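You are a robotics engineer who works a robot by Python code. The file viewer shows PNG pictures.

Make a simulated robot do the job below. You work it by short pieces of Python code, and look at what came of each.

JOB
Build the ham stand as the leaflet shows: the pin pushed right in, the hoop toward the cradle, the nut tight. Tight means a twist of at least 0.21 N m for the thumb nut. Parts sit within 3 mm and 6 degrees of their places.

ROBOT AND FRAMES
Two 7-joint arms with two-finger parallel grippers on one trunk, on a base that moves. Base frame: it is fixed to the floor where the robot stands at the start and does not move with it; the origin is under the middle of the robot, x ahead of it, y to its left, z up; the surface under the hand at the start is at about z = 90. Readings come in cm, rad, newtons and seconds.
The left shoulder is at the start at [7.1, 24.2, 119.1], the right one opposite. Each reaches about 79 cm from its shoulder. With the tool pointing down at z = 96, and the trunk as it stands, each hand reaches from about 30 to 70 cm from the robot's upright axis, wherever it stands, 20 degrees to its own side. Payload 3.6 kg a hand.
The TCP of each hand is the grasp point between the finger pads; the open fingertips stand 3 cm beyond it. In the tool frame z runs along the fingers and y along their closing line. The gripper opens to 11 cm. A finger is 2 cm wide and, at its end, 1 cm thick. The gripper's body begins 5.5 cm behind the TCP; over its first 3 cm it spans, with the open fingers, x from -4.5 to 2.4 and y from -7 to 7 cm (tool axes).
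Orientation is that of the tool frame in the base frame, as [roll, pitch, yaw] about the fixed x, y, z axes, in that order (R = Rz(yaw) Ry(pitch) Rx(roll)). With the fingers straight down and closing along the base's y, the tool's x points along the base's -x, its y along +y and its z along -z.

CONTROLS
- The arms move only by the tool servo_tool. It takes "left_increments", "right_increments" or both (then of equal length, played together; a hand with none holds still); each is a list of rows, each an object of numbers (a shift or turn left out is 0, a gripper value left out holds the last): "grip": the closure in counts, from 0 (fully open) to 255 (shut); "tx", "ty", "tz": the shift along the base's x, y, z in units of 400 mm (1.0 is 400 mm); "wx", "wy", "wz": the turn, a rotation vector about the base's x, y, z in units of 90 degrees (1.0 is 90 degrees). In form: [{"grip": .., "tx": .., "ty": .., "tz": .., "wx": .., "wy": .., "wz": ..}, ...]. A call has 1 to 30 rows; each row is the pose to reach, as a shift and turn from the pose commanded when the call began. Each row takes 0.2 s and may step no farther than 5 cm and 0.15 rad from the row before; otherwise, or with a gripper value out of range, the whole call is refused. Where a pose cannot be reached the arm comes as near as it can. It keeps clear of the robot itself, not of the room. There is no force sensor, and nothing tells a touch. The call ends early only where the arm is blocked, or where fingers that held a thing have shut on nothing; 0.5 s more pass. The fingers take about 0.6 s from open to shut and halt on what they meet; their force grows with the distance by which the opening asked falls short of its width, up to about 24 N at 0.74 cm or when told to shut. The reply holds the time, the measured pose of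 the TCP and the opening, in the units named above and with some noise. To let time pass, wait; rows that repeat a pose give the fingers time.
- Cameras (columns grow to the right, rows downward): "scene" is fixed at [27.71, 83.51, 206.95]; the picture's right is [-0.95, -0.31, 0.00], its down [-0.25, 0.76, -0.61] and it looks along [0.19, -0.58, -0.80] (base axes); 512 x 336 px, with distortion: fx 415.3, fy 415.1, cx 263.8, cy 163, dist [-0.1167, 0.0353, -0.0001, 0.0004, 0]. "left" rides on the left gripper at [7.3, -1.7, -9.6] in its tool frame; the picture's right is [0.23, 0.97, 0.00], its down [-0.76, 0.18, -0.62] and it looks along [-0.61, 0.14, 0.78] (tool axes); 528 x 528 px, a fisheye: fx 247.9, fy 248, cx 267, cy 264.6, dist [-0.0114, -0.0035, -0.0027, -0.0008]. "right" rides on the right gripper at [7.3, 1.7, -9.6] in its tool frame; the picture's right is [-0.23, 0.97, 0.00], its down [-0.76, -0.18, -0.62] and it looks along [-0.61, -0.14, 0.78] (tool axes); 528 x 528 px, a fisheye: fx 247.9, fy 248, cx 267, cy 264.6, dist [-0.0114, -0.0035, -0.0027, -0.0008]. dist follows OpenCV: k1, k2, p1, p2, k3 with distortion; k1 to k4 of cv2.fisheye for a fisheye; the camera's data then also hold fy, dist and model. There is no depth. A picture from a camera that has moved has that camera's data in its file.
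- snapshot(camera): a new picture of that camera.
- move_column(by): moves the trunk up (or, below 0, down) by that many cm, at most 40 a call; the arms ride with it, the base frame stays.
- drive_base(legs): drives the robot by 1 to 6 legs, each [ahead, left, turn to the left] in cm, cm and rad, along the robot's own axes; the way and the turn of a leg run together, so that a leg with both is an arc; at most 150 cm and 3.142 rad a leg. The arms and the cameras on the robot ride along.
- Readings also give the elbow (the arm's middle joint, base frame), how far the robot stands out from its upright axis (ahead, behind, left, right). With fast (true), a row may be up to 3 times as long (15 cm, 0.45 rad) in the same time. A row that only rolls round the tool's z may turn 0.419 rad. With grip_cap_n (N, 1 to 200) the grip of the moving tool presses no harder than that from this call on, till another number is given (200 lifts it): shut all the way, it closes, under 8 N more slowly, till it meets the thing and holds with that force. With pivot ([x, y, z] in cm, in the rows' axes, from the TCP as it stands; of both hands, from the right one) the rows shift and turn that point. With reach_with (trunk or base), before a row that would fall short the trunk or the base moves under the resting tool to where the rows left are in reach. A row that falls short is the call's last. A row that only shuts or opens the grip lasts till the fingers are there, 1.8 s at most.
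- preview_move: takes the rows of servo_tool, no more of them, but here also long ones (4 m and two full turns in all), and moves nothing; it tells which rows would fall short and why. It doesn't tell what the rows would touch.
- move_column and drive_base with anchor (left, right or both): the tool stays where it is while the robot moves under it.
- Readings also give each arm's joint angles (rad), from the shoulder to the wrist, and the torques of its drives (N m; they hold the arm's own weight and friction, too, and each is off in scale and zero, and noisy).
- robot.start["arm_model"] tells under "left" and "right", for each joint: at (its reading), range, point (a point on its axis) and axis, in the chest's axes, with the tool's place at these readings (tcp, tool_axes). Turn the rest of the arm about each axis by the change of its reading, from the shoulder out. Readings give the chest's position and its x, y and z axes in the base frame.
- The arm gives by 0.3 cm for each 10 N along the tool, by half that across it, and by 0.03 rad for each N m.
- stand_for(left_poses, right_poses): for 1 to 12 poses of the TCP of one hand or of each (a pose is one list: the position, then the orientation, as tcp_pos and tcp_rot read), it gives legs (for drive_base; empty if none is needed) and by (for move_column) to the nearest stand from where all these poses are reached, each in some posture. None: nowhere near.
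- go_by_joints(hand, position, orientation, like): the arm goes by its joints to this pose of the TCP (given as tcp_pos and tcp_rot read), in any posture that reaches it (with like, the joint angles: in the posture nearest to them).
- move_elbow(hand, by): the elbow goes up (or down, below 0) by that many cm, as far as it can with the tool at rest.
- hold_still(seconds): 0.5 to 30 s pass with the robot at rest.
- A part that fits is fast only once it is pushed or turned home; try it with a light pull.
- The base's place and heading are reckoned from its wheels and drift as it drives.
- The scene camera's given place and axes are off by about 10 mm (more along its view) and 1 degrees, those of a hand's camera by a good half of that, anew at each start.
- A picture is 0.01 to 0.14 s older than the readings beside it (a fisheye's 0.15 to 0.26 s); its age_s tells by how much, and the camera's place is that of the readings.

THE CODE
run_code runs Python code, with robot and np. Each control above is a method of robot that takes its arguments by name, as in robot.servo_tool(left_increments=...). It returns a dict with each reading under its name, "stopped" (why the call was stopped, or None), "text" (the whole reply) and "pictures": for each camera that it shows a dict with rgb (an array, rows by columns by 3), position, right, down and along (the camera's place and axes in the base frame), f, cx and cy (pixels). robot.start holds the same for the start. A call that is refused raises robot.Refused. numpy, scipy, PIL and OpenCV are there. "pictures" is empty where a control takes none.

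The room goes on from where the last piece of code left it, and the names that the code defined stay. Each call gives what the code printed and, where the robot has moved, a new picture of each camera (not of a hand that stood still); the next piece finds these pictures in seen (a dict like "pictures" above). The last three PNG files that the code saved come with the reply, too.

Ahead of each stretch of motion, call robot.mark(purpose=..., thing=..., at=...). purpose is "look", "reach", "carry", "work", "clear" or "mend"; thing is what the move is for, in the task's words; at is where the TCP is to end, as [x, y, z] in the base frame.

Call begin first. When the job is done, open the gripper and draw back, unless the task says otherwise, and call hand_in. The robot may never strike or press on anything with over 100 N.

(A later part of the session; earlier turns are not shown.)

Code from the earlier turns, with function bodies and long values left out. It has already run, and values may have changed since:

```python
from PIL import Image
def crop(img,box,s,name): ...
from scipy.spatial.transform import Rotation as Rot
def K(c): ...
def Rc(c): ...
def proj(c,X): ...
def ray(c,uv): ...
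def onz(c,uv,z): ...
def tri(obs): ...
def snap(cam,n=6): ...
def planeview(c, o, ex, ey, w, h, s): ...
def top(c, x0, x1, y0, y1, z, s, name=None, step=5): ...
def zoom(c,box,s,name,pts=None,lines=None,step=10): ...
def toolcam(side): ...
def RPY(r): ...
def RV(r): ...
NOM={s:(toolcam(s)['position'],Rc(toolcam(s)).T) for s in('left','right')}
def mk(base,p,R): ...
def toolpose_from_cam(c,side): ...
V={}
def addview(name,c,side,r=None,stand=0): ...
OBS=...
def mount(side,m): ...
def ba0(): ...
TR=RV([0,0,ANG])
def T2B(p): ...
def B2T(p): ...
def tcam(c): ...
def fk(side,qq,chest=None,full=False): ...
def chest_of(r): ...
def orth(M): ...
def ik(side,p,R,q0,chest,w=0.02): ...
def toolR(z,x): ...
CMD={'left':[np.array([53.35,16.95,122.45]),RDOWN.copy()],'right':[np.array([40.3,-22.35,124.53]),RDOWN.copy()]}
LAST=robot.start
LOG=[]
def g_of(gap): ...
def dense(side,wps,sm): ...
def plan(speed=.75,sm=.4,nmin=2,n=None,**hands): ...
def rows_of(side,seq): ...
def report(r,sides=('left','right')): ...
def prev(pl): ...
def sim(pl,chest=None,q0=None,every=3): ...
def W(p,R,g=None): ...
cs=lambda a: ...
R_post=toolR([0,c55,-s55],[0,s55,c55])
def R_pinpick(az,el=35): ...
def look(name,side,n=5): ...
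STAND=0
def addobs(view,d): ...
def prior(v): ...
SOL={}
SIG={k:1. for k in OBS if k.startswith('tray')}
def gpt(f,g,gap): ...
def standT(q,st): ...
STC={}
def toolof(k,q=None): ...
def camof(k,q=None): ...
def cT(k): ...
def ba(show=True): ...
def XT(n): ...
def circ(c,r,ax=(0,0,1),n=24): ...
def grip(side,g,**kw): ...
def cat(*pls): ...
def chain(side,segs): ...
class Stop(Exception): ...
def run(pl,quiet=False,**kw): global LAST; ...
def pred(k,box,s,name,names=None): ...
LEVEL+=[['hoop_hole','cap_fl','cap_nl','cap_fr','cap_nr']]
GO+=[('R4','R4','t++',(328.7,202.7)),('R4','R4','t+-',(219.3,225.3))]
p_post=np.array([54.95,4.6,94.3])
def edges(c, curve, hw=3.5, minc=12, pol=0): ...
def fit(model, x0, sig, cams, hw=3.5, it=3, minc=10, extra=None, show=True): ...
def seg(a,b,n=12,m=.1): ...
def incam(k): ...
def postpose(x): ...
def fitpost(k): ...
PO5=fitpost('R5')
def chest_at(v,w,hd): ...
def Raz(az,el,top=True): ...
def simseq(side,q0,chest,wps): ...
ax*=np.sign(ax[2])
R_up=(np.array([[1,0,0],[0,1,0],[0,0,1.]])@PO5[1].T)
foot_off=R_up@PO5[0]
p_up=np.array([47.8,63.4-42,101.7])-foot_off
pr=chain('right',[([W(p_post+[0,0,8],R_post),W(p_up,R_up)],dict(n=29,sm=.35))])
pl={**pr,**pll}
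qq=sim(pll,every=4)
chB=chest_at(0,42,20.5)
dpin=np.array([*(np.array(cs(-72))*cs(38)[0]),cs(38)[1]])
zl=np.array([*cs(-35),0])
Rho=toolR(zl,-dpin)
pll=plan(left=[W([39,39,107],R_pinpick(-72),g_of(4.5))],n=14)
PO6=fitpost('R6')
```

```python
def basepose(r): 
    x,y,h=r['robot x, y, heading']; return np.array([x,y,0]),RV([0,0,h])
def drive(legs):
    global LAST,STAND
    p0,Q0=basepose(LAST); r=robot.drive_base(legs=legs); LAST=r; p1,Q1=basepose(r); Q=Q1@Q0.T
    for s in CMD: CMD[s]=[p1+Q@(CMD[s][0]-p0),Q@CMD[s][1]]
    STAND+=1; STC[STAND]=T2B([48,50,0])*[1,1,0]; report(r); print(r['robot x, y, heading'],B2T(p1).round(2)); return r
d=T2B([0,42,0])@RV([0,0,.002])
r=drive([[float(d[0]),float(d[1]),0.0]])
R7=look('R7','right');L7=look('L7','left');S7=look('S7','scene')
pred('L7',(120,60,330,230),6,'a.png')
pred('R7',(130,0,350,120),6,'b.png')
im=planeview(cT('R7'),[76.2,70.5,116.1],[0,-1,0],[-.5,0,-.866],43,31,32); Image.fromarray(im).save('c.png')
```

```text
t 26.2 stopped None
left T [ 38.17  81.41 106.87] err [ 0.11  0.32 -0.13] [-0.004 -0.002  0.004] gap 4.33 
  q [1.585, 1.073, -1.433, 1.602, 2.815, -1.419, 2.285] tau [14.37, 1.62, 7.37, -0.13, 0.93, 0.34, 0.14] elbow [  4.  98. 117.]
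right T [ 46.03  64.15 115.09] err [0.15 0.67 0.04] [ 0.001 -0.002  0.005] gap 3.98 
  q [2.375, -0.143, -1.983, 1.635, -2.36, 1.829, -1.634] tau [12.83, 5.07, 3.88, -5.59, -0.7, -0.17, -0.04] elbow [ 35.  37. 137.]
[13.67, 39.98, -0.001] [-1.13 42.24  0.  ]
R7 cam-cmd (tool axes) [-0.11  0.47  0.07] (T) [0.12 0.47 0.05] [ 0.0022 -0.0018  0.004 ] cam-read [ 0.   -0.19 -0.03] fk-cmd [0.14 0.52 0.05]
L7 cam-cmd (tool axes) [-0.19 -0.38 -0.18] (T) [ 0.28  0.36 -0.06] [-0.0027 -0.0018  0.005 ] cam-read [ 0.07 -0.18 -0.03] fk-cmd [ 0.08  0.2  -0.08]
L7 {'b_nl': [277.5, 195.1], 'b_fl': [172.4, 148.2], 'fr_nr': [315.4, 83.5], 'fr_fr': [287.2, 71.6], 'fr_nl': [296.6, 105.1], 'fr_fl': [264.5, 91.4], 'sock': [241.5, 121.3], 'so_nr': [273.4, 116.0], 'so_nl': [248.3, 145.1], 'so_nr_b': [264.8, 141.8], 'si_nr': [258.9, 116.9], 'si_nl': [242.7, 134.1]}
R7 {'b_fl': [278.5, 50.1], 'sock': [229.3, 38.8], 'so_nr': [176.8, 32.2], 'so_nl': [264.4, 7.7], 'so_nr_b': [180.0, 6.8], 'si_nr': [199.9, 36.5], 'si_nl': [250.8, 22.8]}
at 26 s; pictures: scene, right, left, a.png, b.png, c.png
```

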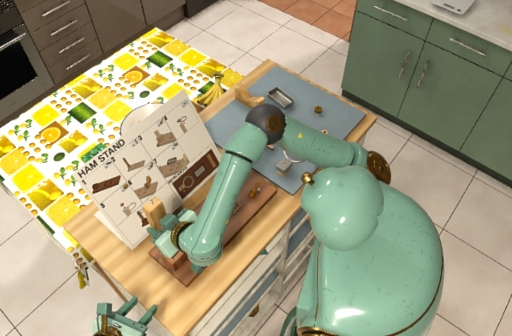

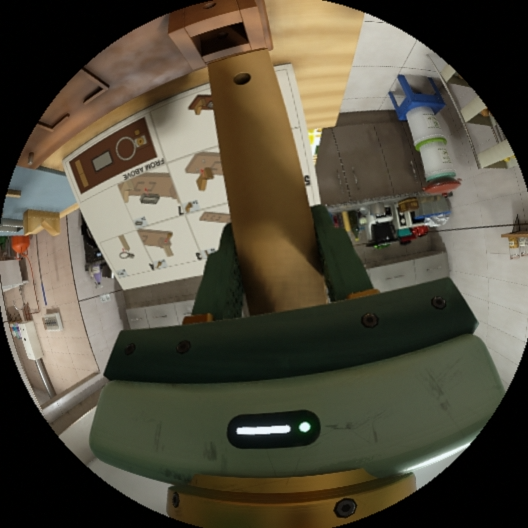

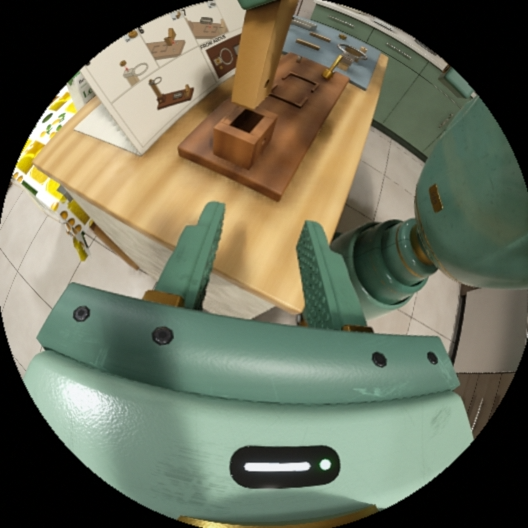

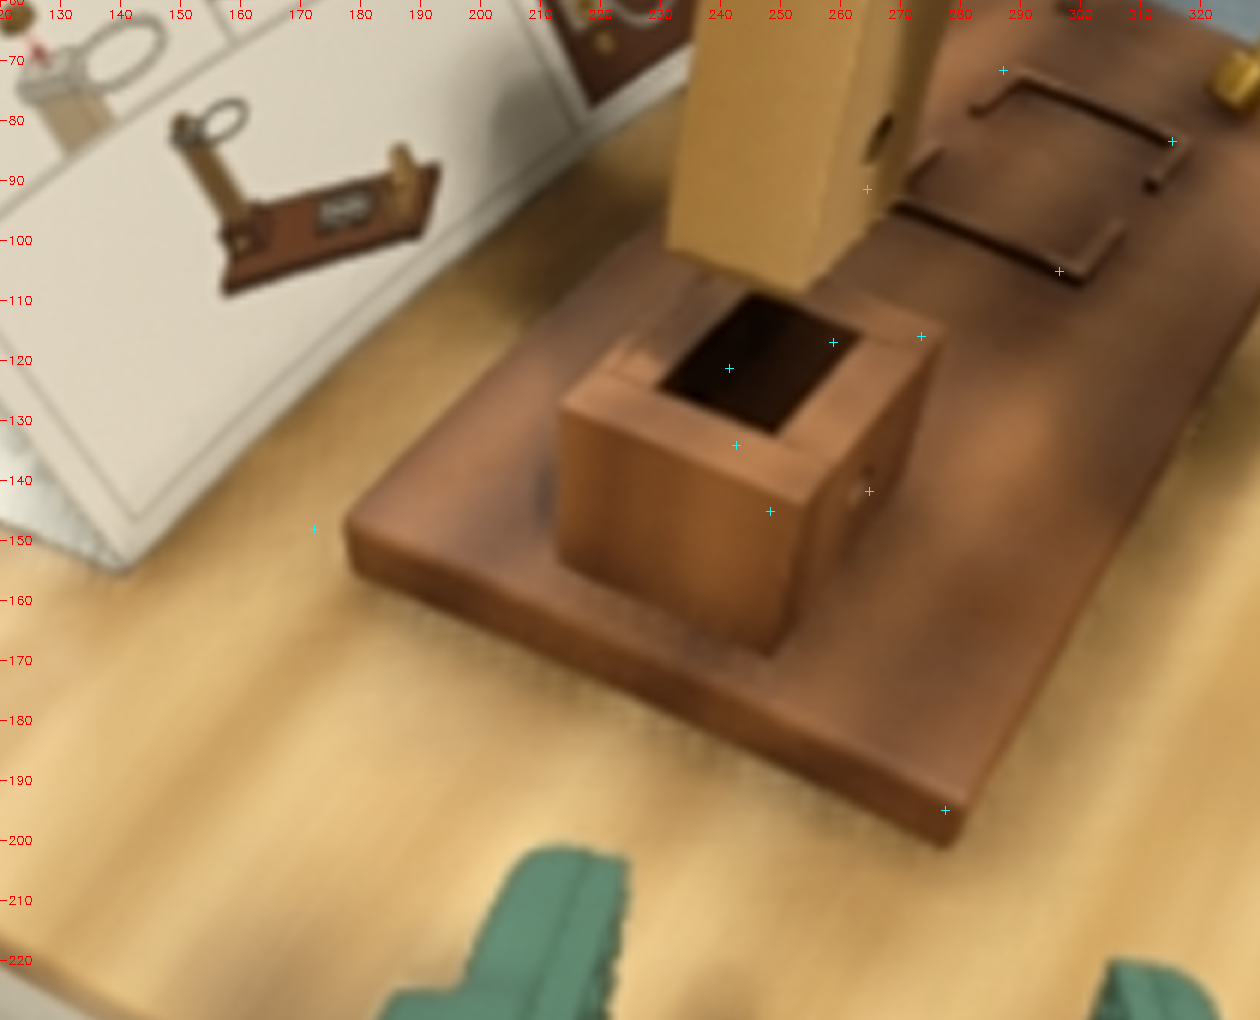

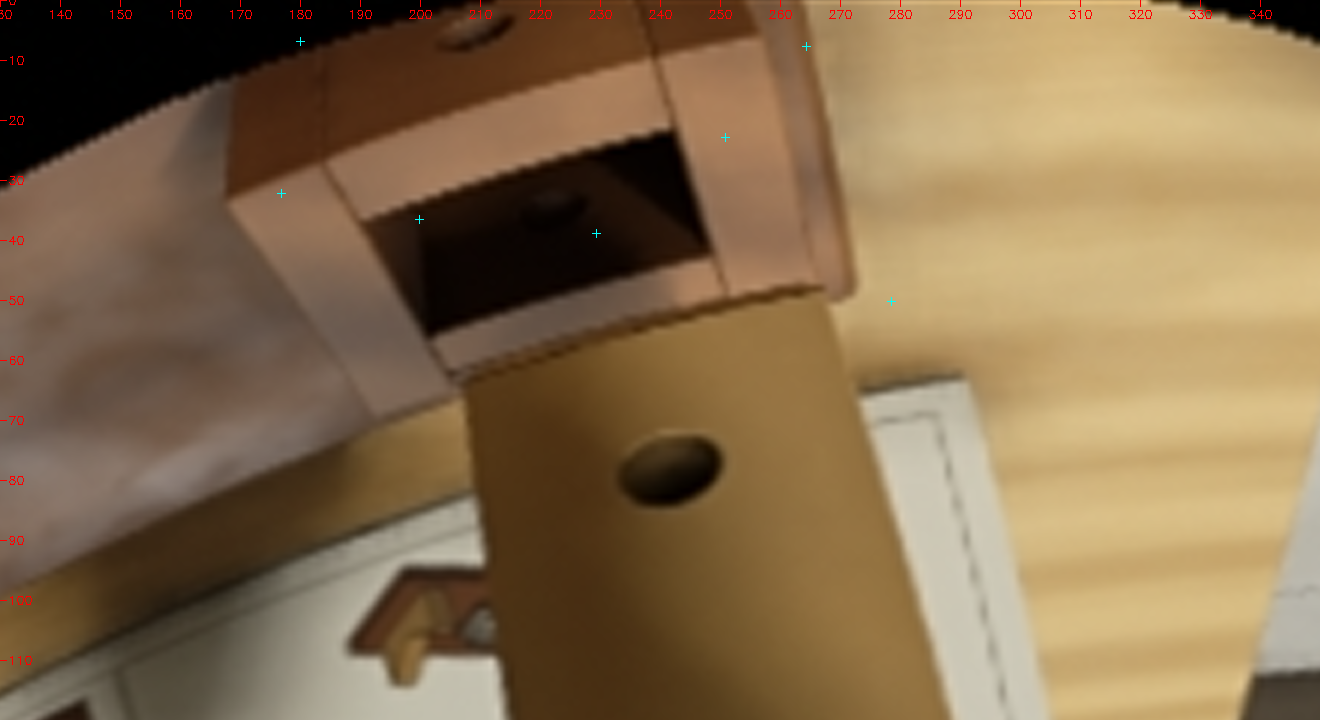

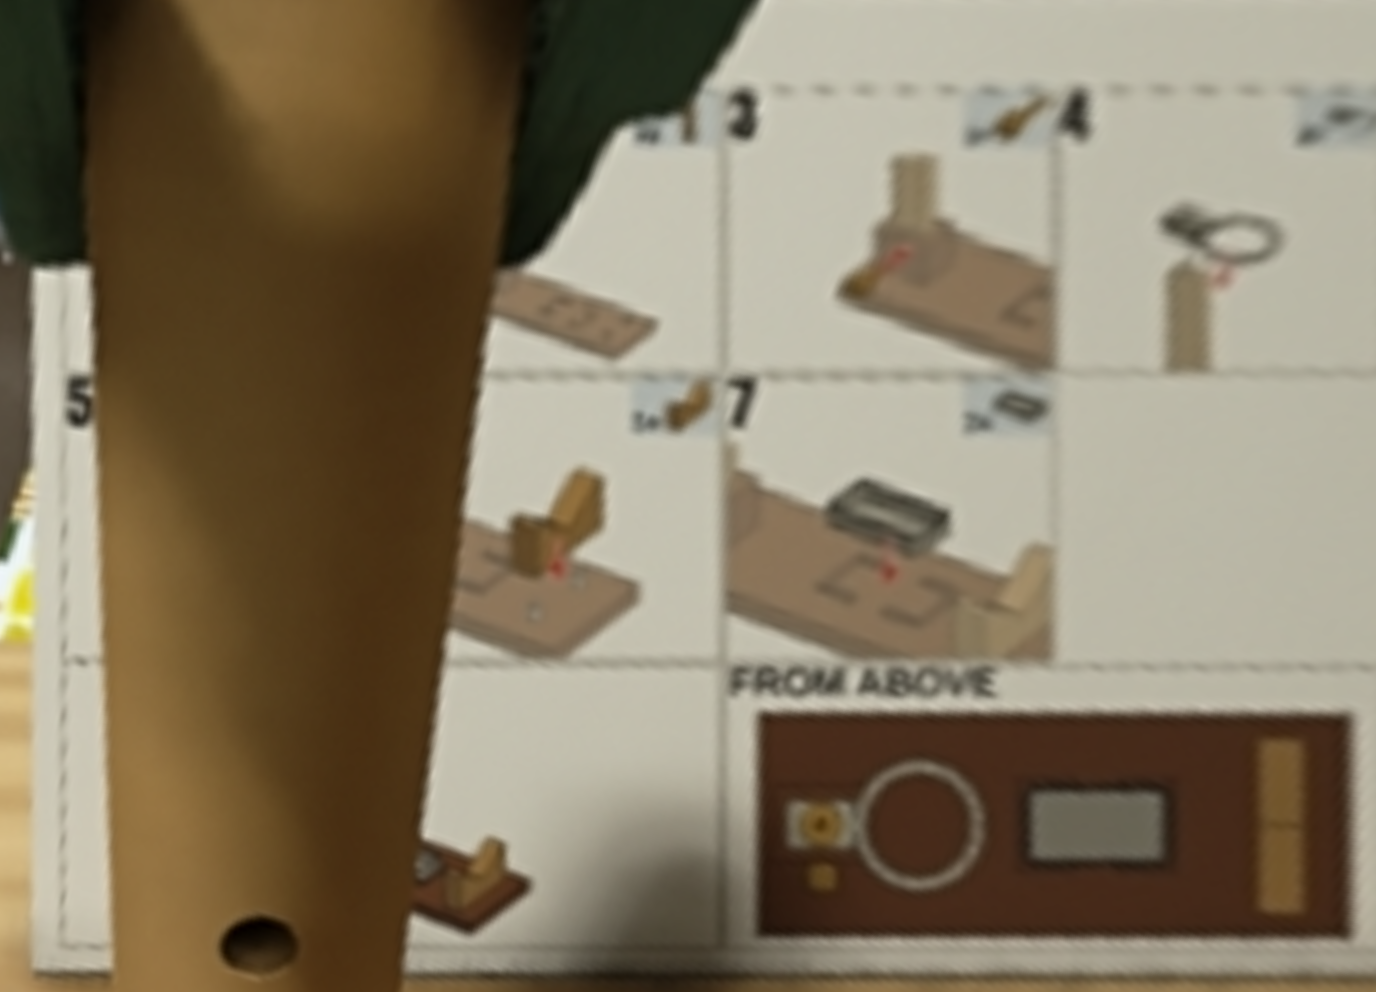

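```python
for s,k,dd in(('right','R7',[.18,.5,0]),('left','L7',[.08,.43,0])):
    CMD[s]=[CMD[s][0]+T2B(dd),RV([0,0,.007])@CMD[s][1]]; V[k]['cmd']=[x.copy() for x in CMD[s]]
addobs('R5',dict(hoop_hole=(87.7,112),cap_fl=(105.6,81),cap_nl=(78,101.3),cap_fr=(99.6,125.7),cap_nr=(71.5,145.5),crad_nl=(497.8,245.2),crad_nr=(497.8,307.1),crad_bl=(440.9,244.2),mat_nl=(72,122.4),b_nr=(96.6,82.8)))
GO+=[('L4','R5','so+',(209,47.4)),('L4','R5','si+',(221.1,49.7)),('L4','R5','si-',(252.4,57.1)),('L4','R5','so-',(266.1,60.7))]
addobs('L7',dict(b_nl=(281.3,194),b_fl=(176.9,147),fr_nr=(318.2,83),fr_fr=(290,71.4),fr_nl=(300.3,104.6),so_nr=(277.6,114.6),so_nl=(254,143.6),si_nr=(264,115.4),si_nl=(249.2,132.8),si_fl=(229.4,124.7),so_fl=(213,127.6),so_nl_b=(248.8,169.8),so_fl_b=(212.7,153.4)))
addobs('R7',dict(so_nr=(167.5,33.2),so_nl=(256.3,6.1),si_nr=(190.2,37),si_nl=(242.4,21.3),si_fl=(248.5,42.4),si_fr=(201.3,56.3),so_fr=(192.4,69.8),b_fl=(272.8,49.3)))
addobs('S0',dict(si_fl=(165.2,252),si_fr=(176.1,242),so_fl=(158.6,252.6),so_nl_b=(175,271)))
LEVEL[5]+=['si_fl','si_fr','so_fl'];LEVEL[1]+=['so_nl_b']
for k in('b_nl','b_fl','b_nr','b_fr','fr_nr','fr_fl','fr_fr','fr_nl'): SIG[k]=.7
ba()
for n in OBS:
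    if 'X'+n in SOL and n[:2] in('so','si','b_','pe','fr'): print(n,XT(n).round(2),end='; ')
```

```text
L0 rms 0.36 {'tray_nl': [-0.5, 0.9]} [-0.056  0.011  0.027 -0.001  0.002 -0.   ]
L1 rms 0.23 {'tray_nl': [0.8, 0.5]} [-0.002 -0.061 -0.023  0.    -0.    -0.001]
L2 rms 0.16 {} [ 0.002  0.003 -0.032  0.001  0.    -0.001]
L4 rms 0.22 {} [-0.012 -0.027 -0.02   0.     0.001  0.001]
L7 rms 0.25 {} [ 0.036  0.007 -0.009  0.    -0.001  0.001]
R0 rms 0.37 {'fr_nr': [-0.1, 1.0], 'fr_fl': [-0.9, 0.4], 'so_nr': [0.0, 1.5], 'so_nl': [0.9, 0.1]} [ 0.05   0.138  0.046 -0.    -0.001 -0.001]
R4 rms 0.28 {'b_fr': [-0.9, 0.3]} [ 0.016 -0.067 -0.019  0.001  0.001 -0.001]
R5 rms 0.10 {} [-0.02  -0.     0.006  0.001  0.     0.   ]
R7 rms 0.20 {} [-0.015  0.004 -0.037  0.     0.     0.001]
S0 rms 0.33 {'b_fr': [-1.0, -1.0], 'so_nr_b': [-0.4, 0.8]} [0.]
R0 R0 t+- [0.8 0. ]
L2 L2 t++ [ 0.9 -0.3]
left [-0.6732  0.3544  0.4557 -0.005   0.0066  0.0012]
right [ 0.0394 -0.6218 -0.3802 -0.0047 -0.0005  0.0009]
scene [ 0.657  -1.9531 -1.2889  0.0124  0.0164  0.0042]
g [ 0.9508  2.9389  2.2582  2.516   4.5812 -6.3943  0.0494]
st1 [ 0.3922  0.243  -0.0037]
peg_n [43.62 30.8  94.06]; peg_f [51.65 30.76 94.06]; b_nr [39.79 26.1  92.17]; b_nl [39.87 67.69 92.17]; b_fl [55.58 67.72 92.17]; b_fr [55.41 25.96 92.17]; fr_nr [44.51 38.42 92.92]; fr_fr [50.69 38.44 92.92]; fr_nl [44.59 49.09 92.92]; fr_fl [50.69 49.01 92.92]; sock [47.77 63.37 97.21]; so_nr [45.06 59.95 97.21]; so_nl [45.12 66.66 97.2 ]; so_nr_b [45.16 60.11 92.18]; si_nr [46.44 61.26 97.21]; si_nl [46.46 65.37 97.21]; si_fl [49.12 65.33 97.21]; so_fl [50.46 66.75 97.21]; so_nl_b [45.08 66.61 92.17]; si_fr [49.15 61.21 97.2 ];
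at 26 s; pictures: none, as the robot has not moved
```

```python
def toolT(k):
    p,R=toolof(k); return B2T(p),TR.T@R
def W(p,R,g=None):
    t,Q=standT(SOL,STAND); return (Q.T@(T2B(p)-t),Q.T@TR@R,g)
def cmdT(side):
    t,Q=standT(SOL,STAND); return B2T(Q@CMD[side][0]+t),TR.T@Q@CMD[side][1]
def shifted(c,d): return mk(c,c['position']+d[:3],RV(d[3:6])@Rc(c).T)
def inv_shift(c,d,A): # move points instead of the camera
    return c['position']+(A-c['position']-d[:3])@RV(d[3:6])
def sockedges(x):
    cv_,cw,zt,psi,a,b,A,B=x[:8]; f=lambda P:np.array([cv_,cw,zt])+P@RV([0,0,psi]).T
    return dict(i_n=f(seg([-a,-b,0],[-a,b,0])),i_f=f(seg([a,-b,0],[a,b,0])),i_l=f(seg([-a,b,0],[a,b,0],8,.18)),i_r=f(seg([-a,-b,0],[a,-b,0],8,.18)),
      o_n=f(seg([-A,-B,0],[-A,B,0])),o_l=f(seg([-A,B,0],[A,B,0])),o_r=f(seg([-A,-B,0],[A,-B,0])),v_fl=f(seg([A,B,0],[A,B,-5],8)),v_nr=f(seg([-A,-B,0],[-A,-B,-3],8)),
      b_l=f(seg([-A,B,-5],[A,B,-5])))
def both(kr,kl,name='a.png'):
    cams=[cT(kr),cT(kl)]; pT,RT=toolT(kr); p0=pT+RT@(PO5[0]+PO6[0])/2; Rq=RT@PO5[1]
    def m(x):
        E=sockedges(x); p=p0+x[8:11]; R=RV(x[11:14])@Rq; h=x[14]; f=lambda A:p+A@R.T
        out=[(0,E[k]) for k in('i_n','i_f','i_l','i_r','o_n','v_nr')]+[(0,f(seg([-h,-2,.5],[-h,-2,12],20))),(0,f(seg([-h,2,.5],[-h,2,12],20))),(0,f(circ([-h,0,2.5],.51,(1,0,0))))]
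        l=[E[k] for k in('i_n','i_f','i_l','o_l','v_fl','o_n')]+[f(seg([h,2,.5],[h,2,9],16)),f(seg([-h,-2,2],[-h,-2,11],16)),f(seg([-h,2,.5],[-h,2,9],16)),f(seg([-h,1.93,0],[h,1.93,0],8,.2))]
        return out+[(1,inv_shift(cams[1],x[15:21],A)) for A in l]
    x=fit(m,[47.79,63.3,97.21,0,1.34,2.06,2.68,3.36,0,0,0,0,0,0,1.25,0,0,0,0,0,0],[.3,.3,.1,.01,.1,.1,.1,.1,.1,.1,.1,.01,.01,.01,.1,.1,.1,.1,.003,.003,.003],cams,hw=3)
    print('foot',(p0+x[8:11]).round(2),'rot',Rot.from_matrix(RV(x[11:14])@Rq).as_rotvec().round(4),'socket',x[:4].round(3))
    M=m(x); a=zoom(cams[0],(160,0,300,140),5,None,lines=[c for i,c in M if i==0]); b=zoom(cams[1],(180,30,320,170),5,None,lines=[c for i,c in M if i==1]); Image.fromarray(np.hstack([a,b])).save(name)
    return x,p0+x[8:11],RV(x[11:14])@Rq
x7,foot,Rf=both('R7','L7')
```

```text
fit [47.849 63.279 97.159 -0.007  1.364  2.099  2.716  3.422  0.061  0.011 -0.004  0.    -0.002  0.009  1.309  0.002  0.009 -0.013  0.001 -0.004 -0.001] sd [0.033 0.011 0.041 0.004 0.009 0.009 0.014 0.015 0.029 0.01  0.021 0.001 0.003 0.004 0.009 0.063 0.079 0.073 0.002 0.002 0.002] [(12, -0.03, 0.09), (12, -0.08, 0.05), (8, -0.03, 0.1), (8, -0.11, 0.08), (12, 0.1, 0.09), (8, -0.11, 0.08), (19, -0.01, 0.13), (19, -0.01, 0.21), (25, 0.04, 0.17), (12, -0.03, 0.05), (12, 0.01, 0.06), (8, -0.16, 0.05), (12, 0.2, 0.07), (6, 0.16, 0.15), (12, 0.0, 0.22), (14, 0.01, 0.29), (15, 0.06, 0.09), (13, -0.03, 0.1), (7, 0.03, 0.71)]
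foot [ 47.41  64.42 101.68] rot [ 0.0026 -0.0033  0.0067] socket [47.849 63.279 97.159 -0.007]
at 26 s; pictures: a.png
```

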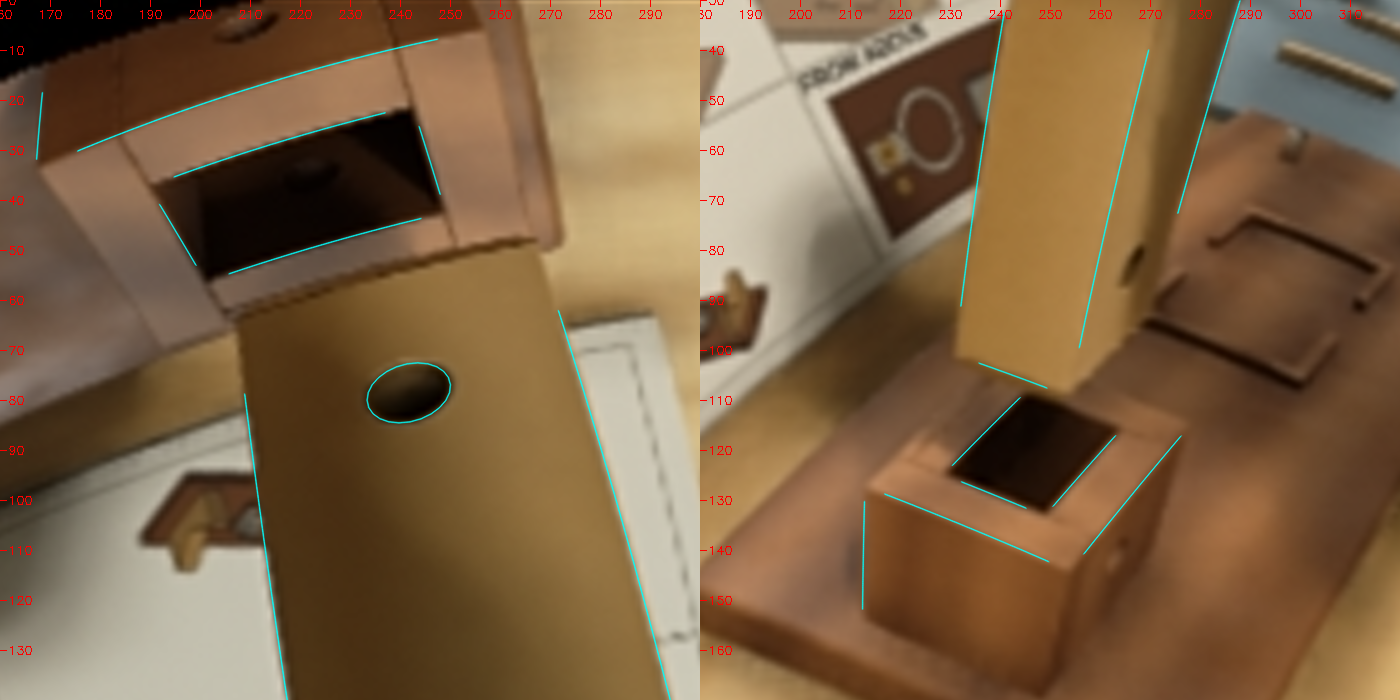

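```python
def nudged(side,d,rot=(0,0,0),about=None,g=None):
    p,R=cmdT(side); Q=RV(np.array(rot,float)); c=p if about is None else np.array(about,float)
    return W(c+Q@(p-c)+d,Q@R,g)
tgt=np.array([47.85,63.28,97.65])
r=run(plan(right=[nudged('right',tgt-foot,[-.0026,.0033,-.010],foot)],n=5))
R8=look('R8','right');L8=look('L8','left'); SOL['vL8']=SOL['vL7'].copy()
zoom(R8,(170,10,310,130),6,'a.png');zoom(L8,(190,50,310,170),6,'b.png')
cams=[cT('R8'),cT('L8')]; pT,RT=toolT('R8'); p7,R7_=toolT('R7'); POH=(R7_.T@(foot-p7),R7_.T@Rf)
p0=pT+RT@POH[0]; Rq=RT@POH[1]; print(p0)
def m(x):
    E=sockedges(np.r_[x7[:3]+x[:3],x7[3:8]]); E2=sockedges(np.r_[x7[:3]+x[3:6],x7[3:8]]); h=1.309; f=lambda A:p0+x[6:9]+A@(RV(x[9:12])@Rq).T
    return [(0,E[k]) for k in('i_n','o_n','v_nr','o_r')]+[(1,inv_shift(cams[1],x7[15:21],A)) for A in [E2[k] for k in('i_n','i_l','o_l','v_fl','o_n')]+[f(seg([h,2,.5],[h,2,9],16)),f(seg([-h,-2,2],[-h,-2,11],16)),f(seg([-h,2,.5],[-h,2,9],16)),f(seg([-h,1.93,0],[h,1.93,0],8,.2))]]
x=fit(m,np.zeros(12),[.2,.2,.1,.1,.1,.1,.2,.1,.1,.005,.005,.005],cams,hw=2.5)
print('right cam: foot-socket',p0-x7[:3]-x[:3],' left cam:',p0+x[6:9]-x7[:3]-x[3:6])
```

```text
t 27.6 stopped None
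right T [ 46.48  63.   111.  ] err [-0.07  0.12 -0.03] [ 0.005 -0.005  0.   ] gap 3.98 
  q [2.313, -0.141, -2.04, 1.693, -2.416, 1.806, -1.529] tau [13.7, 4.95, 4.36, -4.87, -0.69, -0.09, 0.03] elbow [ 36.  38. 135.]
R8 cam-cmd (tool axes) [-0.13 -0.    0.04] (T) [ 0.11 -0.    0.08] [ 0.0044 -0.0064  0.0004] cam-read [-0.19 -0.12  0.08] fk-cmd [-0.04  0.04  0.18]
L8 cam-cmd (tool axes) [ 0.06 -0.05  0.1 ] (T) [ 0.08 -0.1  -0.01] [-0.0029 -0.002  -0.0029] cam-read [ 0.04 -0.07 -0.07] fk-cmd [-0.   -0.19  0.06]
[47.97215852 63.30478128 97.67944161]
fit [ 0.021  0.002  0.082 -0.06  -0.04   0.024 -0.113  0.031 -0.045 -0.001  0.001 -0.002] sd [0.076 0.033 0.09  0.027 0.058 0.063 0.031 0.064 0.063 0.005 0.003 0.003] [(12, -0.1, 0.06), (12, 0.05, 0.33), (8, 0.06, 0.07), (11, -0.05, 0.56), (12, -0.09, 0.06), (8, -0.25, 0.05), (12, 0.19, 0.14), (6, 0.13, 0.21), (9, 0.15, 0.47), (14, 0.1, 0.6), (15, -0.09, 0.37), (16, 0.04, 0.13), (8, 0.01, 0.17)]
right cam: foot-socket [0.10199617 0.02415582 0.43838178]  left cam: [0.0705779  0.09697437 0.45159884]
at 28 s; pictures: scene, right, a.png, b.png
```

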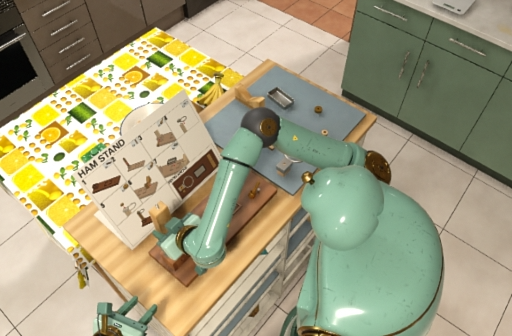

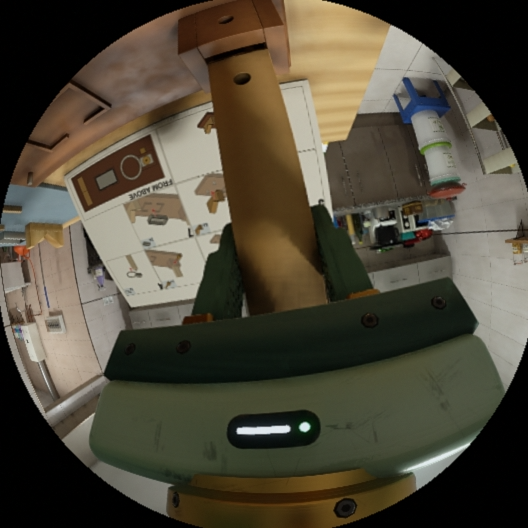

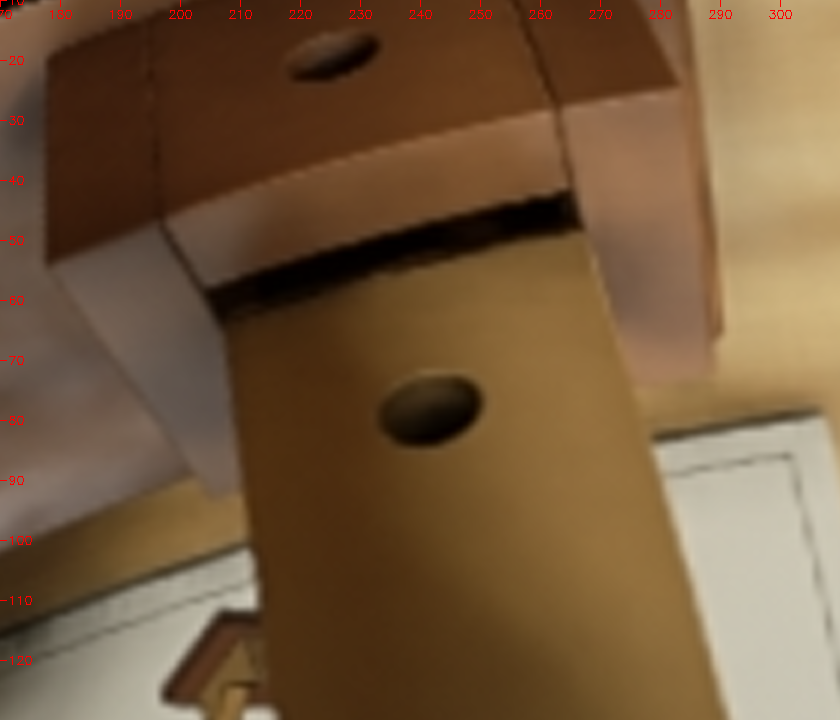

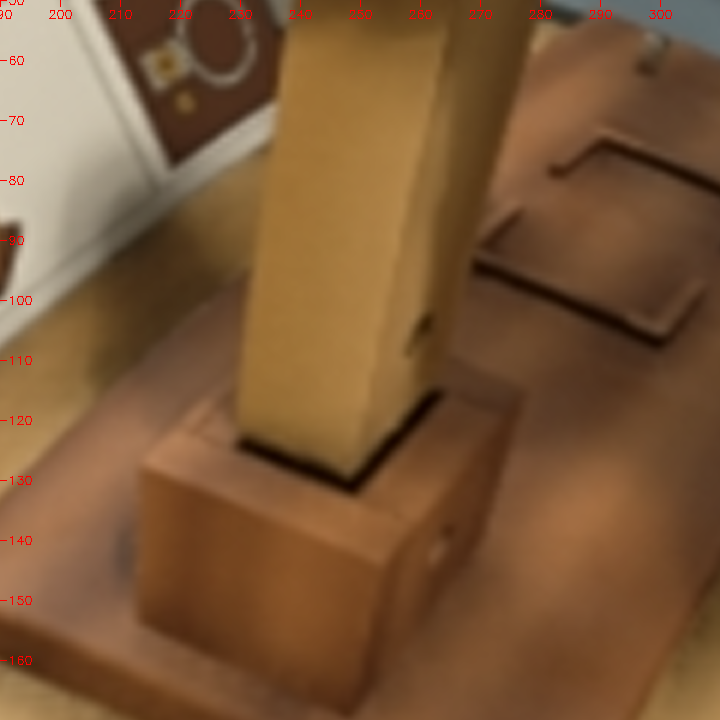

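```python
def onv(c,uv,v,ax=0):
    r=ray(c,uv); t=(v-c['position'][ax])/r[:,ax]; return np.squeeze(c['position']+r*t[:,None])
print('socket hole',onv(cT('R8'),(225.5,19.3),45.14))
r=run(plan(right=[nudged('right',[-.08,-.03,-.3]),nudged('right',[-.08,-.03,-1.6])],n=4,sm=0))
R9=look('R9','right',3); PO9=fitpost('R9'); slip=np.linalg.norm(PO9[0]-PO6[0]); print('slip',slip)
dz=(V['R9']['p']-CMD['right'][0])[2]
if slip<.2 and dz<.3:
    r=run(plan(right=[nudged('right',[0,0,-3.95])],n=6))
    R10=look('R10','right');L10=look('L10','left'); SOL['vL10']=SOL['vL7'].copy()
    zoom(R10,(170,10,310,150),6,'a.png');zoom(L10,(190,40,370,180),6,'b.png')
```

```text
socket hole [45.14       63.29240635 94.99943871]
t 28.8 stopped None
right T [ 46.44  62.85 109.32] err [-0.03 -0.01 -0.11] [ 0.004 -0.005 -0.001] gap 3.98 
  q [2.286, -0.154, -2.061, 1.7, -2.433, 1.799, -1.492] tau [12.89, 4.9, 4.1, -4.54, -0.78, -0.21, 0.06] elbow [ 36.  38. 134.]
R9 cam-cmd (tool axes) [-0.09 -0.23  0.1 ] (T) [ 0.13 -0.23  0.02] [ 0.0054 -0.0055 -0.0005] cam-read [-0.2  -0.22  0.06] fk-cmd [-0.08  0.02  0.15]
fit [-0.017 -0.074 -0.016  0.005  0.005 -0.     0.506] sd [0.05  0.012 0.028 0.001 0.006 0.005 0.007] [(19, -0.02, 0.16), (20, 0.05, 0.52), (22, -0.02, 0.17)]
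slip 0.1088261996999895
t 30.3 stopped None
right T [ 46.33  62.89 105.99] err [-0.14  0.04  0.51] [ 0.007 -0.015  0.002] gap 3.99 
  q [2.222, -0.188, -2.115, 1.698, -2.484, 1.784, -1.415] tau [7.43, 2.53, 2.45, -1.71, 1.34, -0.17, 0.02] elbow [ 37.  40. 132.]
R10 cam-cmd (tool axes) [-0.47  0.04 -0.29] (T) [0.03 0.04 0.56] [ 0.0043 -0.015   0.0021] cam-read [-0.13  0.01  0.12] fk-cmd [-0.13  0.06  0.59]
L10 cam-cmd (tool axes) [0.16 0.02 0.11] (T) [ 0.04 -0.18  0.07] [-0.0024 -0.0028 -0.0011] cam-read [ 0.14 -0.21 -0.07] fk-cmd [-0.08 -0.19  0.04]
at 30 s; pictures: scene, right, a.png, b.png
```

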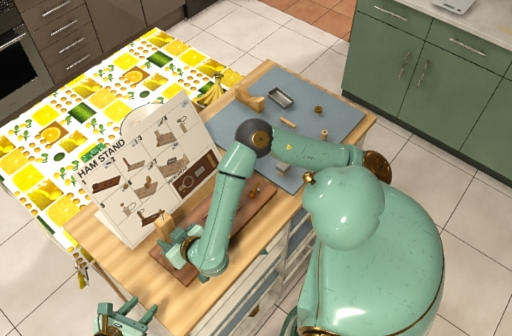

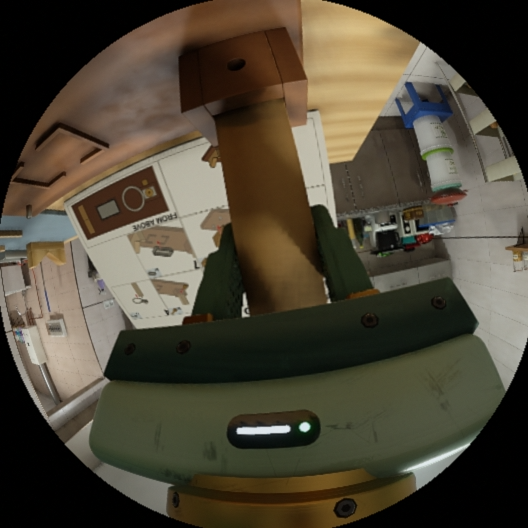

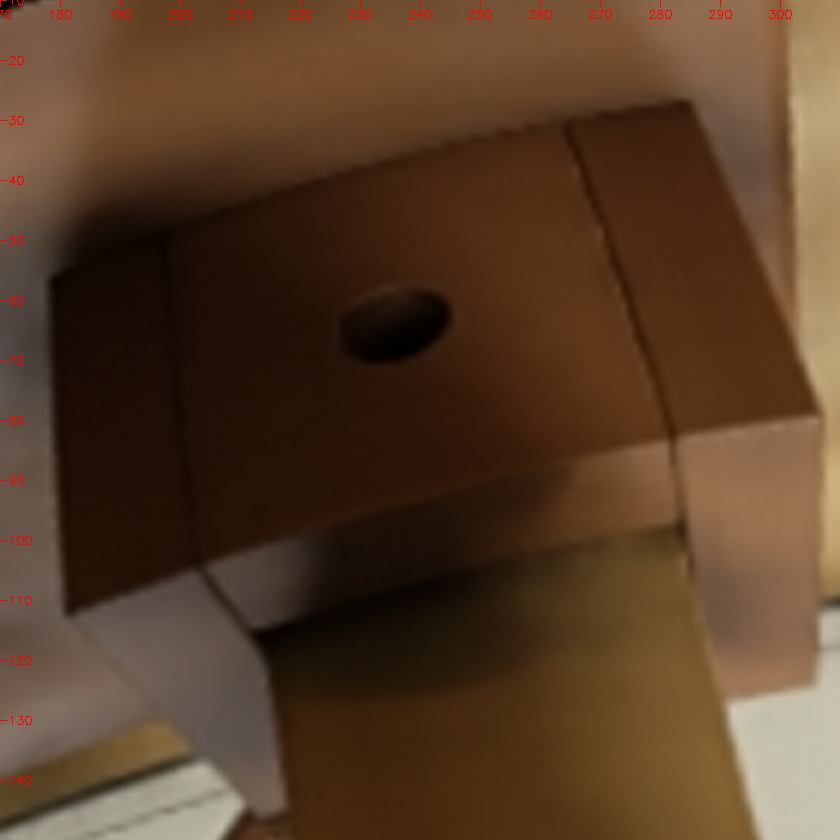

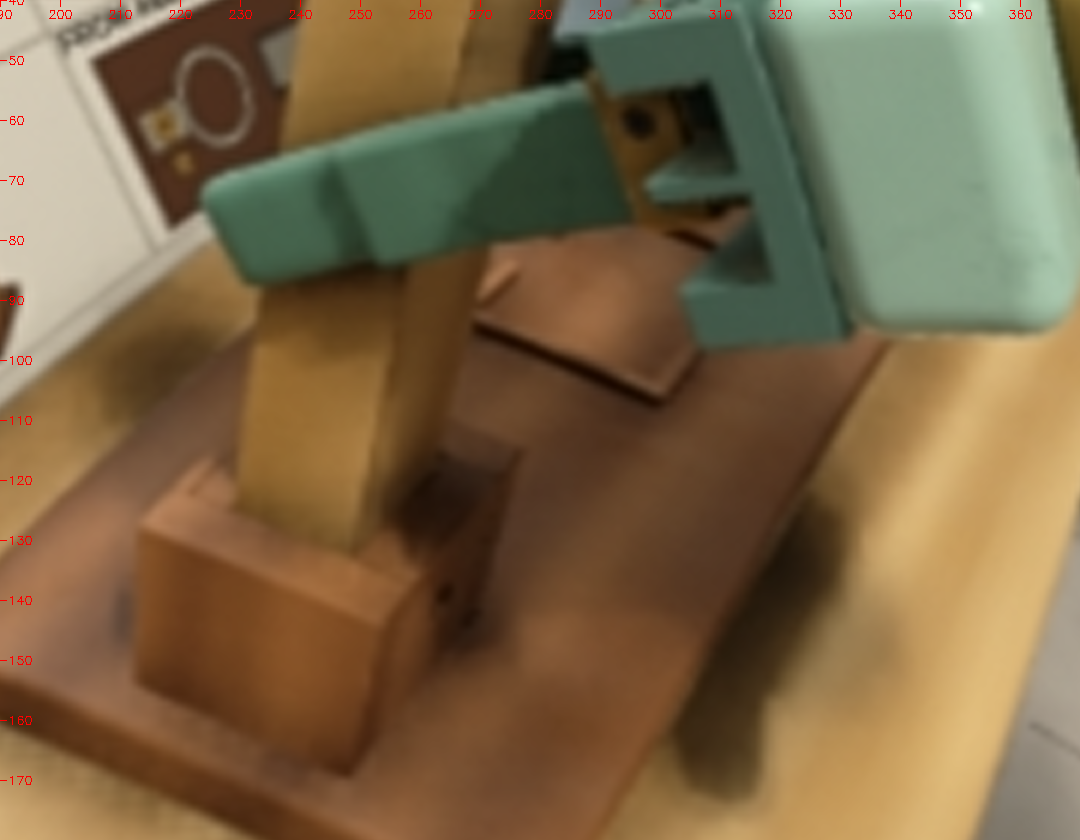

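```python
def force(side,r,r0):
    p,R,P,A=fk(side,r[side+'_joint angles'],chest_of(r),True); J=np.cross(A,(p-P)/100)
    dt=np.array(r[side+'_joint torques'])-r0[side+'_joint torques']; w=np.array([1,1,2,2,4,4,4])
    return B2T(-np.linalg.lstsq(J*w[:,None],dt*w,rcond=None)[0]).round(1)
print('force on hand',force('right',LOG[-1][0],LOG[-2][0]))
c=cT('R10'); c['rgb']=np.clip(255*(c['rgb']/255.)**.6,0,255).astype(np.uint8)
def m(x):
    o=x7[:3]+x[:3]; A,B=2.716,3.422; f=lambda P:o+P@RV([0,0,-.005]).T
    return [(0,f(seg([-A,-B,0],[-A,B,0]))),(0,f(seg([-A,-B,0],[-A,-B,-4]))),(0,f(seg([-A,B,0],[-A,B,-5]))),(0,f(seg([-A,-1,-x[3]],[-A,B,-x[3]]))),(0,f(circ([-A,0,-x[4]],x[5],(1,0,0)))),(0,f(seg([-A,B,0],[A,B,0])))]
x=fit(m,[0,0,0,5,2.2,.5],[.3,.3,.3,.3,.5,.1],[c],hw=3,minc=5)
pT,RT=toolT('R10'); print('post hole',pT+RT@(POH[0]+POH[1]@[-1.31,0,2.5]),'foot',pT+RT@POH[0],'socket hole z',x7[2]+x[2]-x[4],'board',x7[2]+x[2]-x[3])
zoom(c,(170,10,310,150),6,'a.png',lines=[a for _,a in m(x)])
c2=dict(c);c2['rgb']=np.clip(R10['rgb']*4.,0,255).astype(np.uint8);zoom(c2,(215,45,260,85),15,'b.png')
Image.fromarray(np.hstack([zoom(k,(205,110,335,320),4,None) for k in(R9,R10)])).save('c.png')
```

```text
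force on hand [ 2.8  2.3 12.2]
fit [ 0.115 -0.05   0.001  5.045  2.307  0.509] sd [0.014 0.004 0.014 0.019 0.015 0.006] [(12, 0.1, 0.43), (12, 0.02, 0.05), (12, 0.15, 0.12), (12, -0.0, 0.16), (25, -0.02, 0.2), (12, 0.12, 0.27)]
post hole [46.61313053 63.256957   94.95926503] foot [47.95671576 63.26322658 92.4771612 ] socket hole z 94.85396726930033 board 92.11548289594629
at 30 s; pictures: a.png, b.png, c.png
```

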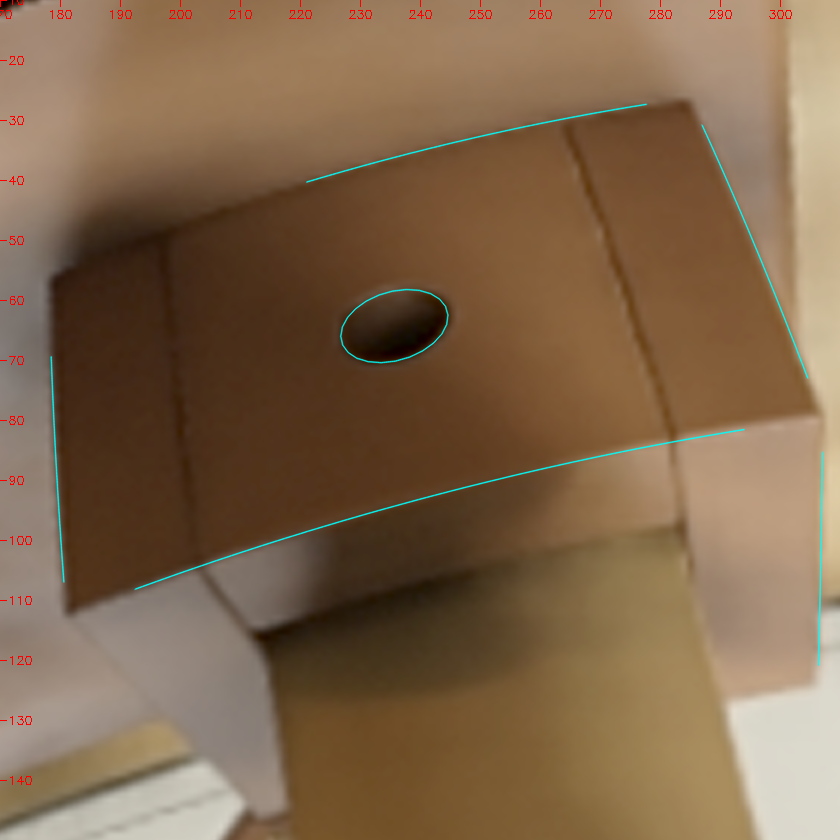

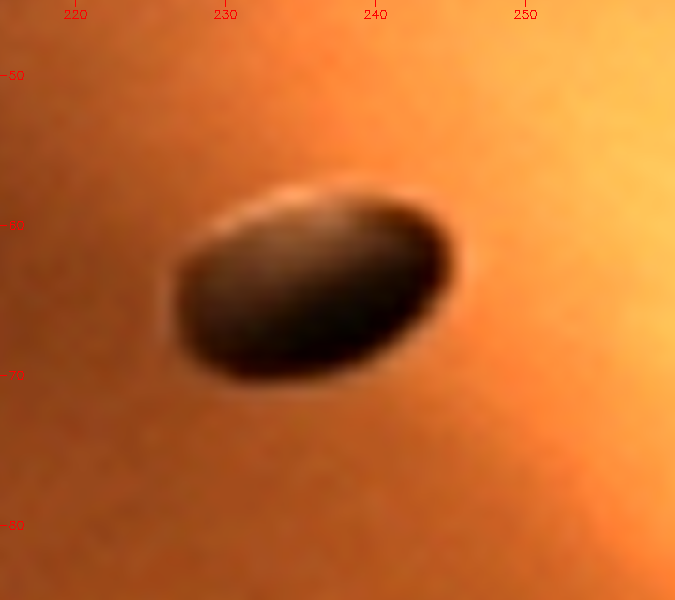

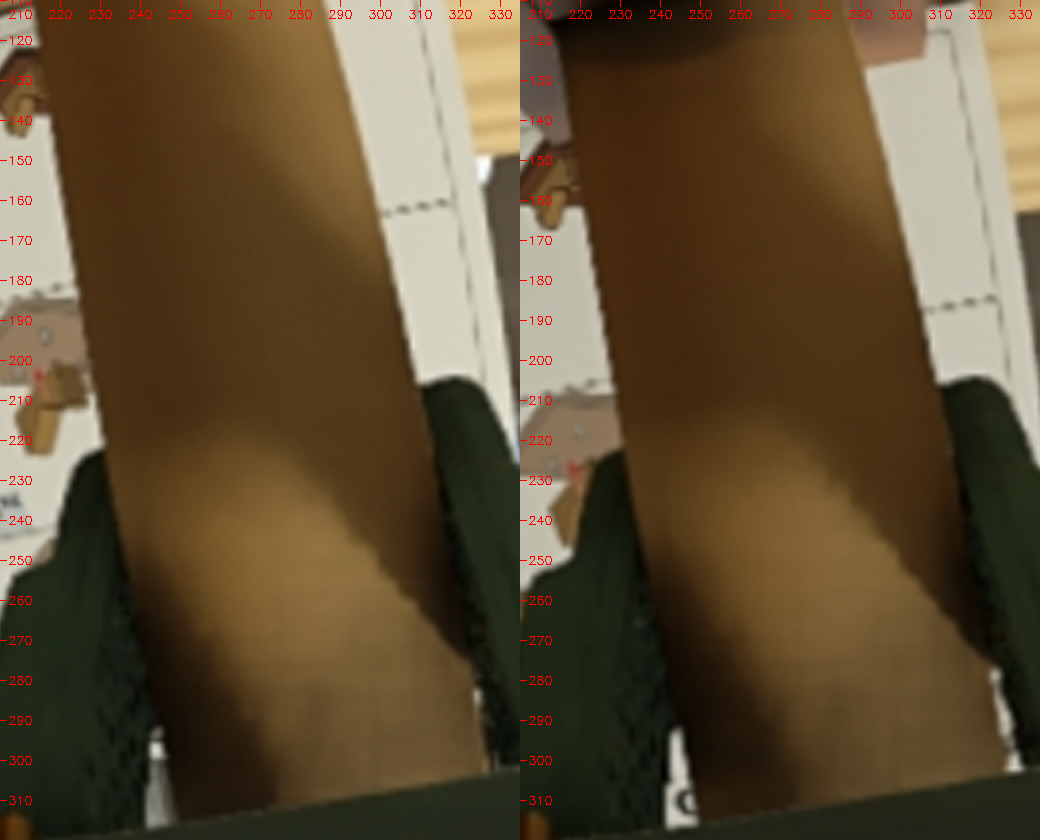

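```python
HOLE=np.array([45.17,63.27,94.9])
robot.mark(purpose='clear',thing='post',at=W([41,63,110],R_up)[0].round(1).tolist())
p,R=cmdT('right')
r=run(plan(right=[W(p+[0,0,.35],R,g_of(6.2))],n=2),quiet=True)
pin_h=np.array([44.11,33.05,94.32]); pin_ax=ax.copy()
R_sh=toolR(-pin_ax,[0,0,1]); p_sh=pin_h+4.75*pin_ax
robot.mark(purpose='mend',thing='pin',at=W(p_sh,R_sh)[0].round(1).tolist())
p,R=cmdT('right')
pl=plan(right=[W(p-7*R[:,2],R),W([38,52,112],Rot.from_matrix([R,R_sh]).mean([.72,.28]).as_matrix()),W(p_sh+5*pin_ax,R_sh,g_of(3))],sm=.35)
prev(pl);sim(pl,every=4)
r=run(pl)
R11=look('R11','right');L11=look('L11','left');S11=look('S11','scene'); SOL['vL11']=SOL['vL7'].copy()
def pinlines(h,a,L=4.6): return [circ(h-.1*a,1.1,a),circ(h-1.9*a,1.1,a),circ(h,.4,a),circ(h+L*a,.4,a)]
zoom(cT('R11'),(200,130,320,250),7,'a.png',lines=pinlines(pin_h,pin_ax),pts=[XT('peg_n')])
zoom(cT('L11'),(305,35,365,95),12,'b.png',lines=pinlines(pin_h,pin_ax))
```

```text
23 rows: every row is in reach
right 3 [ 2.36 -0.09 -1.93  1.95 -2.36  1.95 -1.3 ] 0.0 elb [ 36.  36. 137.] wr [ 25.  59. 123.] tcp [ 40.  58. 111.]
right 7 [ 2.29  0.27 -1.79  2.27 -2.3   2.02 -0.98] 0.0 elb [ 41.  26. 135.] wr [ 27.  49. 126.] tcp [ 38.  49. 111.]
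right 11 [ 2.13  0.63 -1.7   2.41 -2.29  1.94 -0.75] 0.0 elb [ 43.  16. 130.] wr [ 31.  42. 126.] tcp [ 40.  43. 109.]
right 15 [ 1.95  1.04 -1.6   2.5  -2.2   1.75 -0.6 ] 0.0 elb [ 40.   5. 123.] wr [ 36.  33. 124.] tcp [ 41.  37. 106.]
right 19 [ 1.8   1.45 -1.57  2.49 -1.98  1.41 -0.54] 0.0 elb [ 31.  -4. 120.] wr [ 39.  24. 121.] tcp [ 42.  31. 104.]
right 22 [ 1.76  1.64 -1.62  2.43 -1.79  1.22 -0.56] 0.0 elb [ 26.  -7. 119.] wr [ 41.  18. 119.] tcp [ 43.  28. 103.]
t 36.4 stopped None
right T [ 42.59  27.85 102.68] err [-0.17  0.11  0.03] [-0.     0.001 -0.007] gap 3.07 
  q [1.656, 1.646, -1.52, 2.436, -1.792, 1.21, -0.553] tau [4.28, 1.08, 5.27, -0.92, 0.29, -0.45, -0.05] elbow [ 26.  -7. 119.]
R11 cam-cmd (tool axes) [-0.02 -0.07 -0.05] (T) [-0.08 -0.03  0.03] [-0.0021 -0.0005 -0.0039] cam-read [-0.1   0.12 -0.07] fk-cmd [-0.06 -0.07  0.06]
L11 cam-cmd (tool axes) [ 0.08 -0.01  0.28] (T) [ 0.1  -0.26 -0.09] [-0.0041 -0.0051 -0.0031] cam-read [ 0.06 -0.03  0.15] fk-cmd [ 0.03 -0.37  0.02]
at 36 s; pictures: scene, right, a.png, b.png
```

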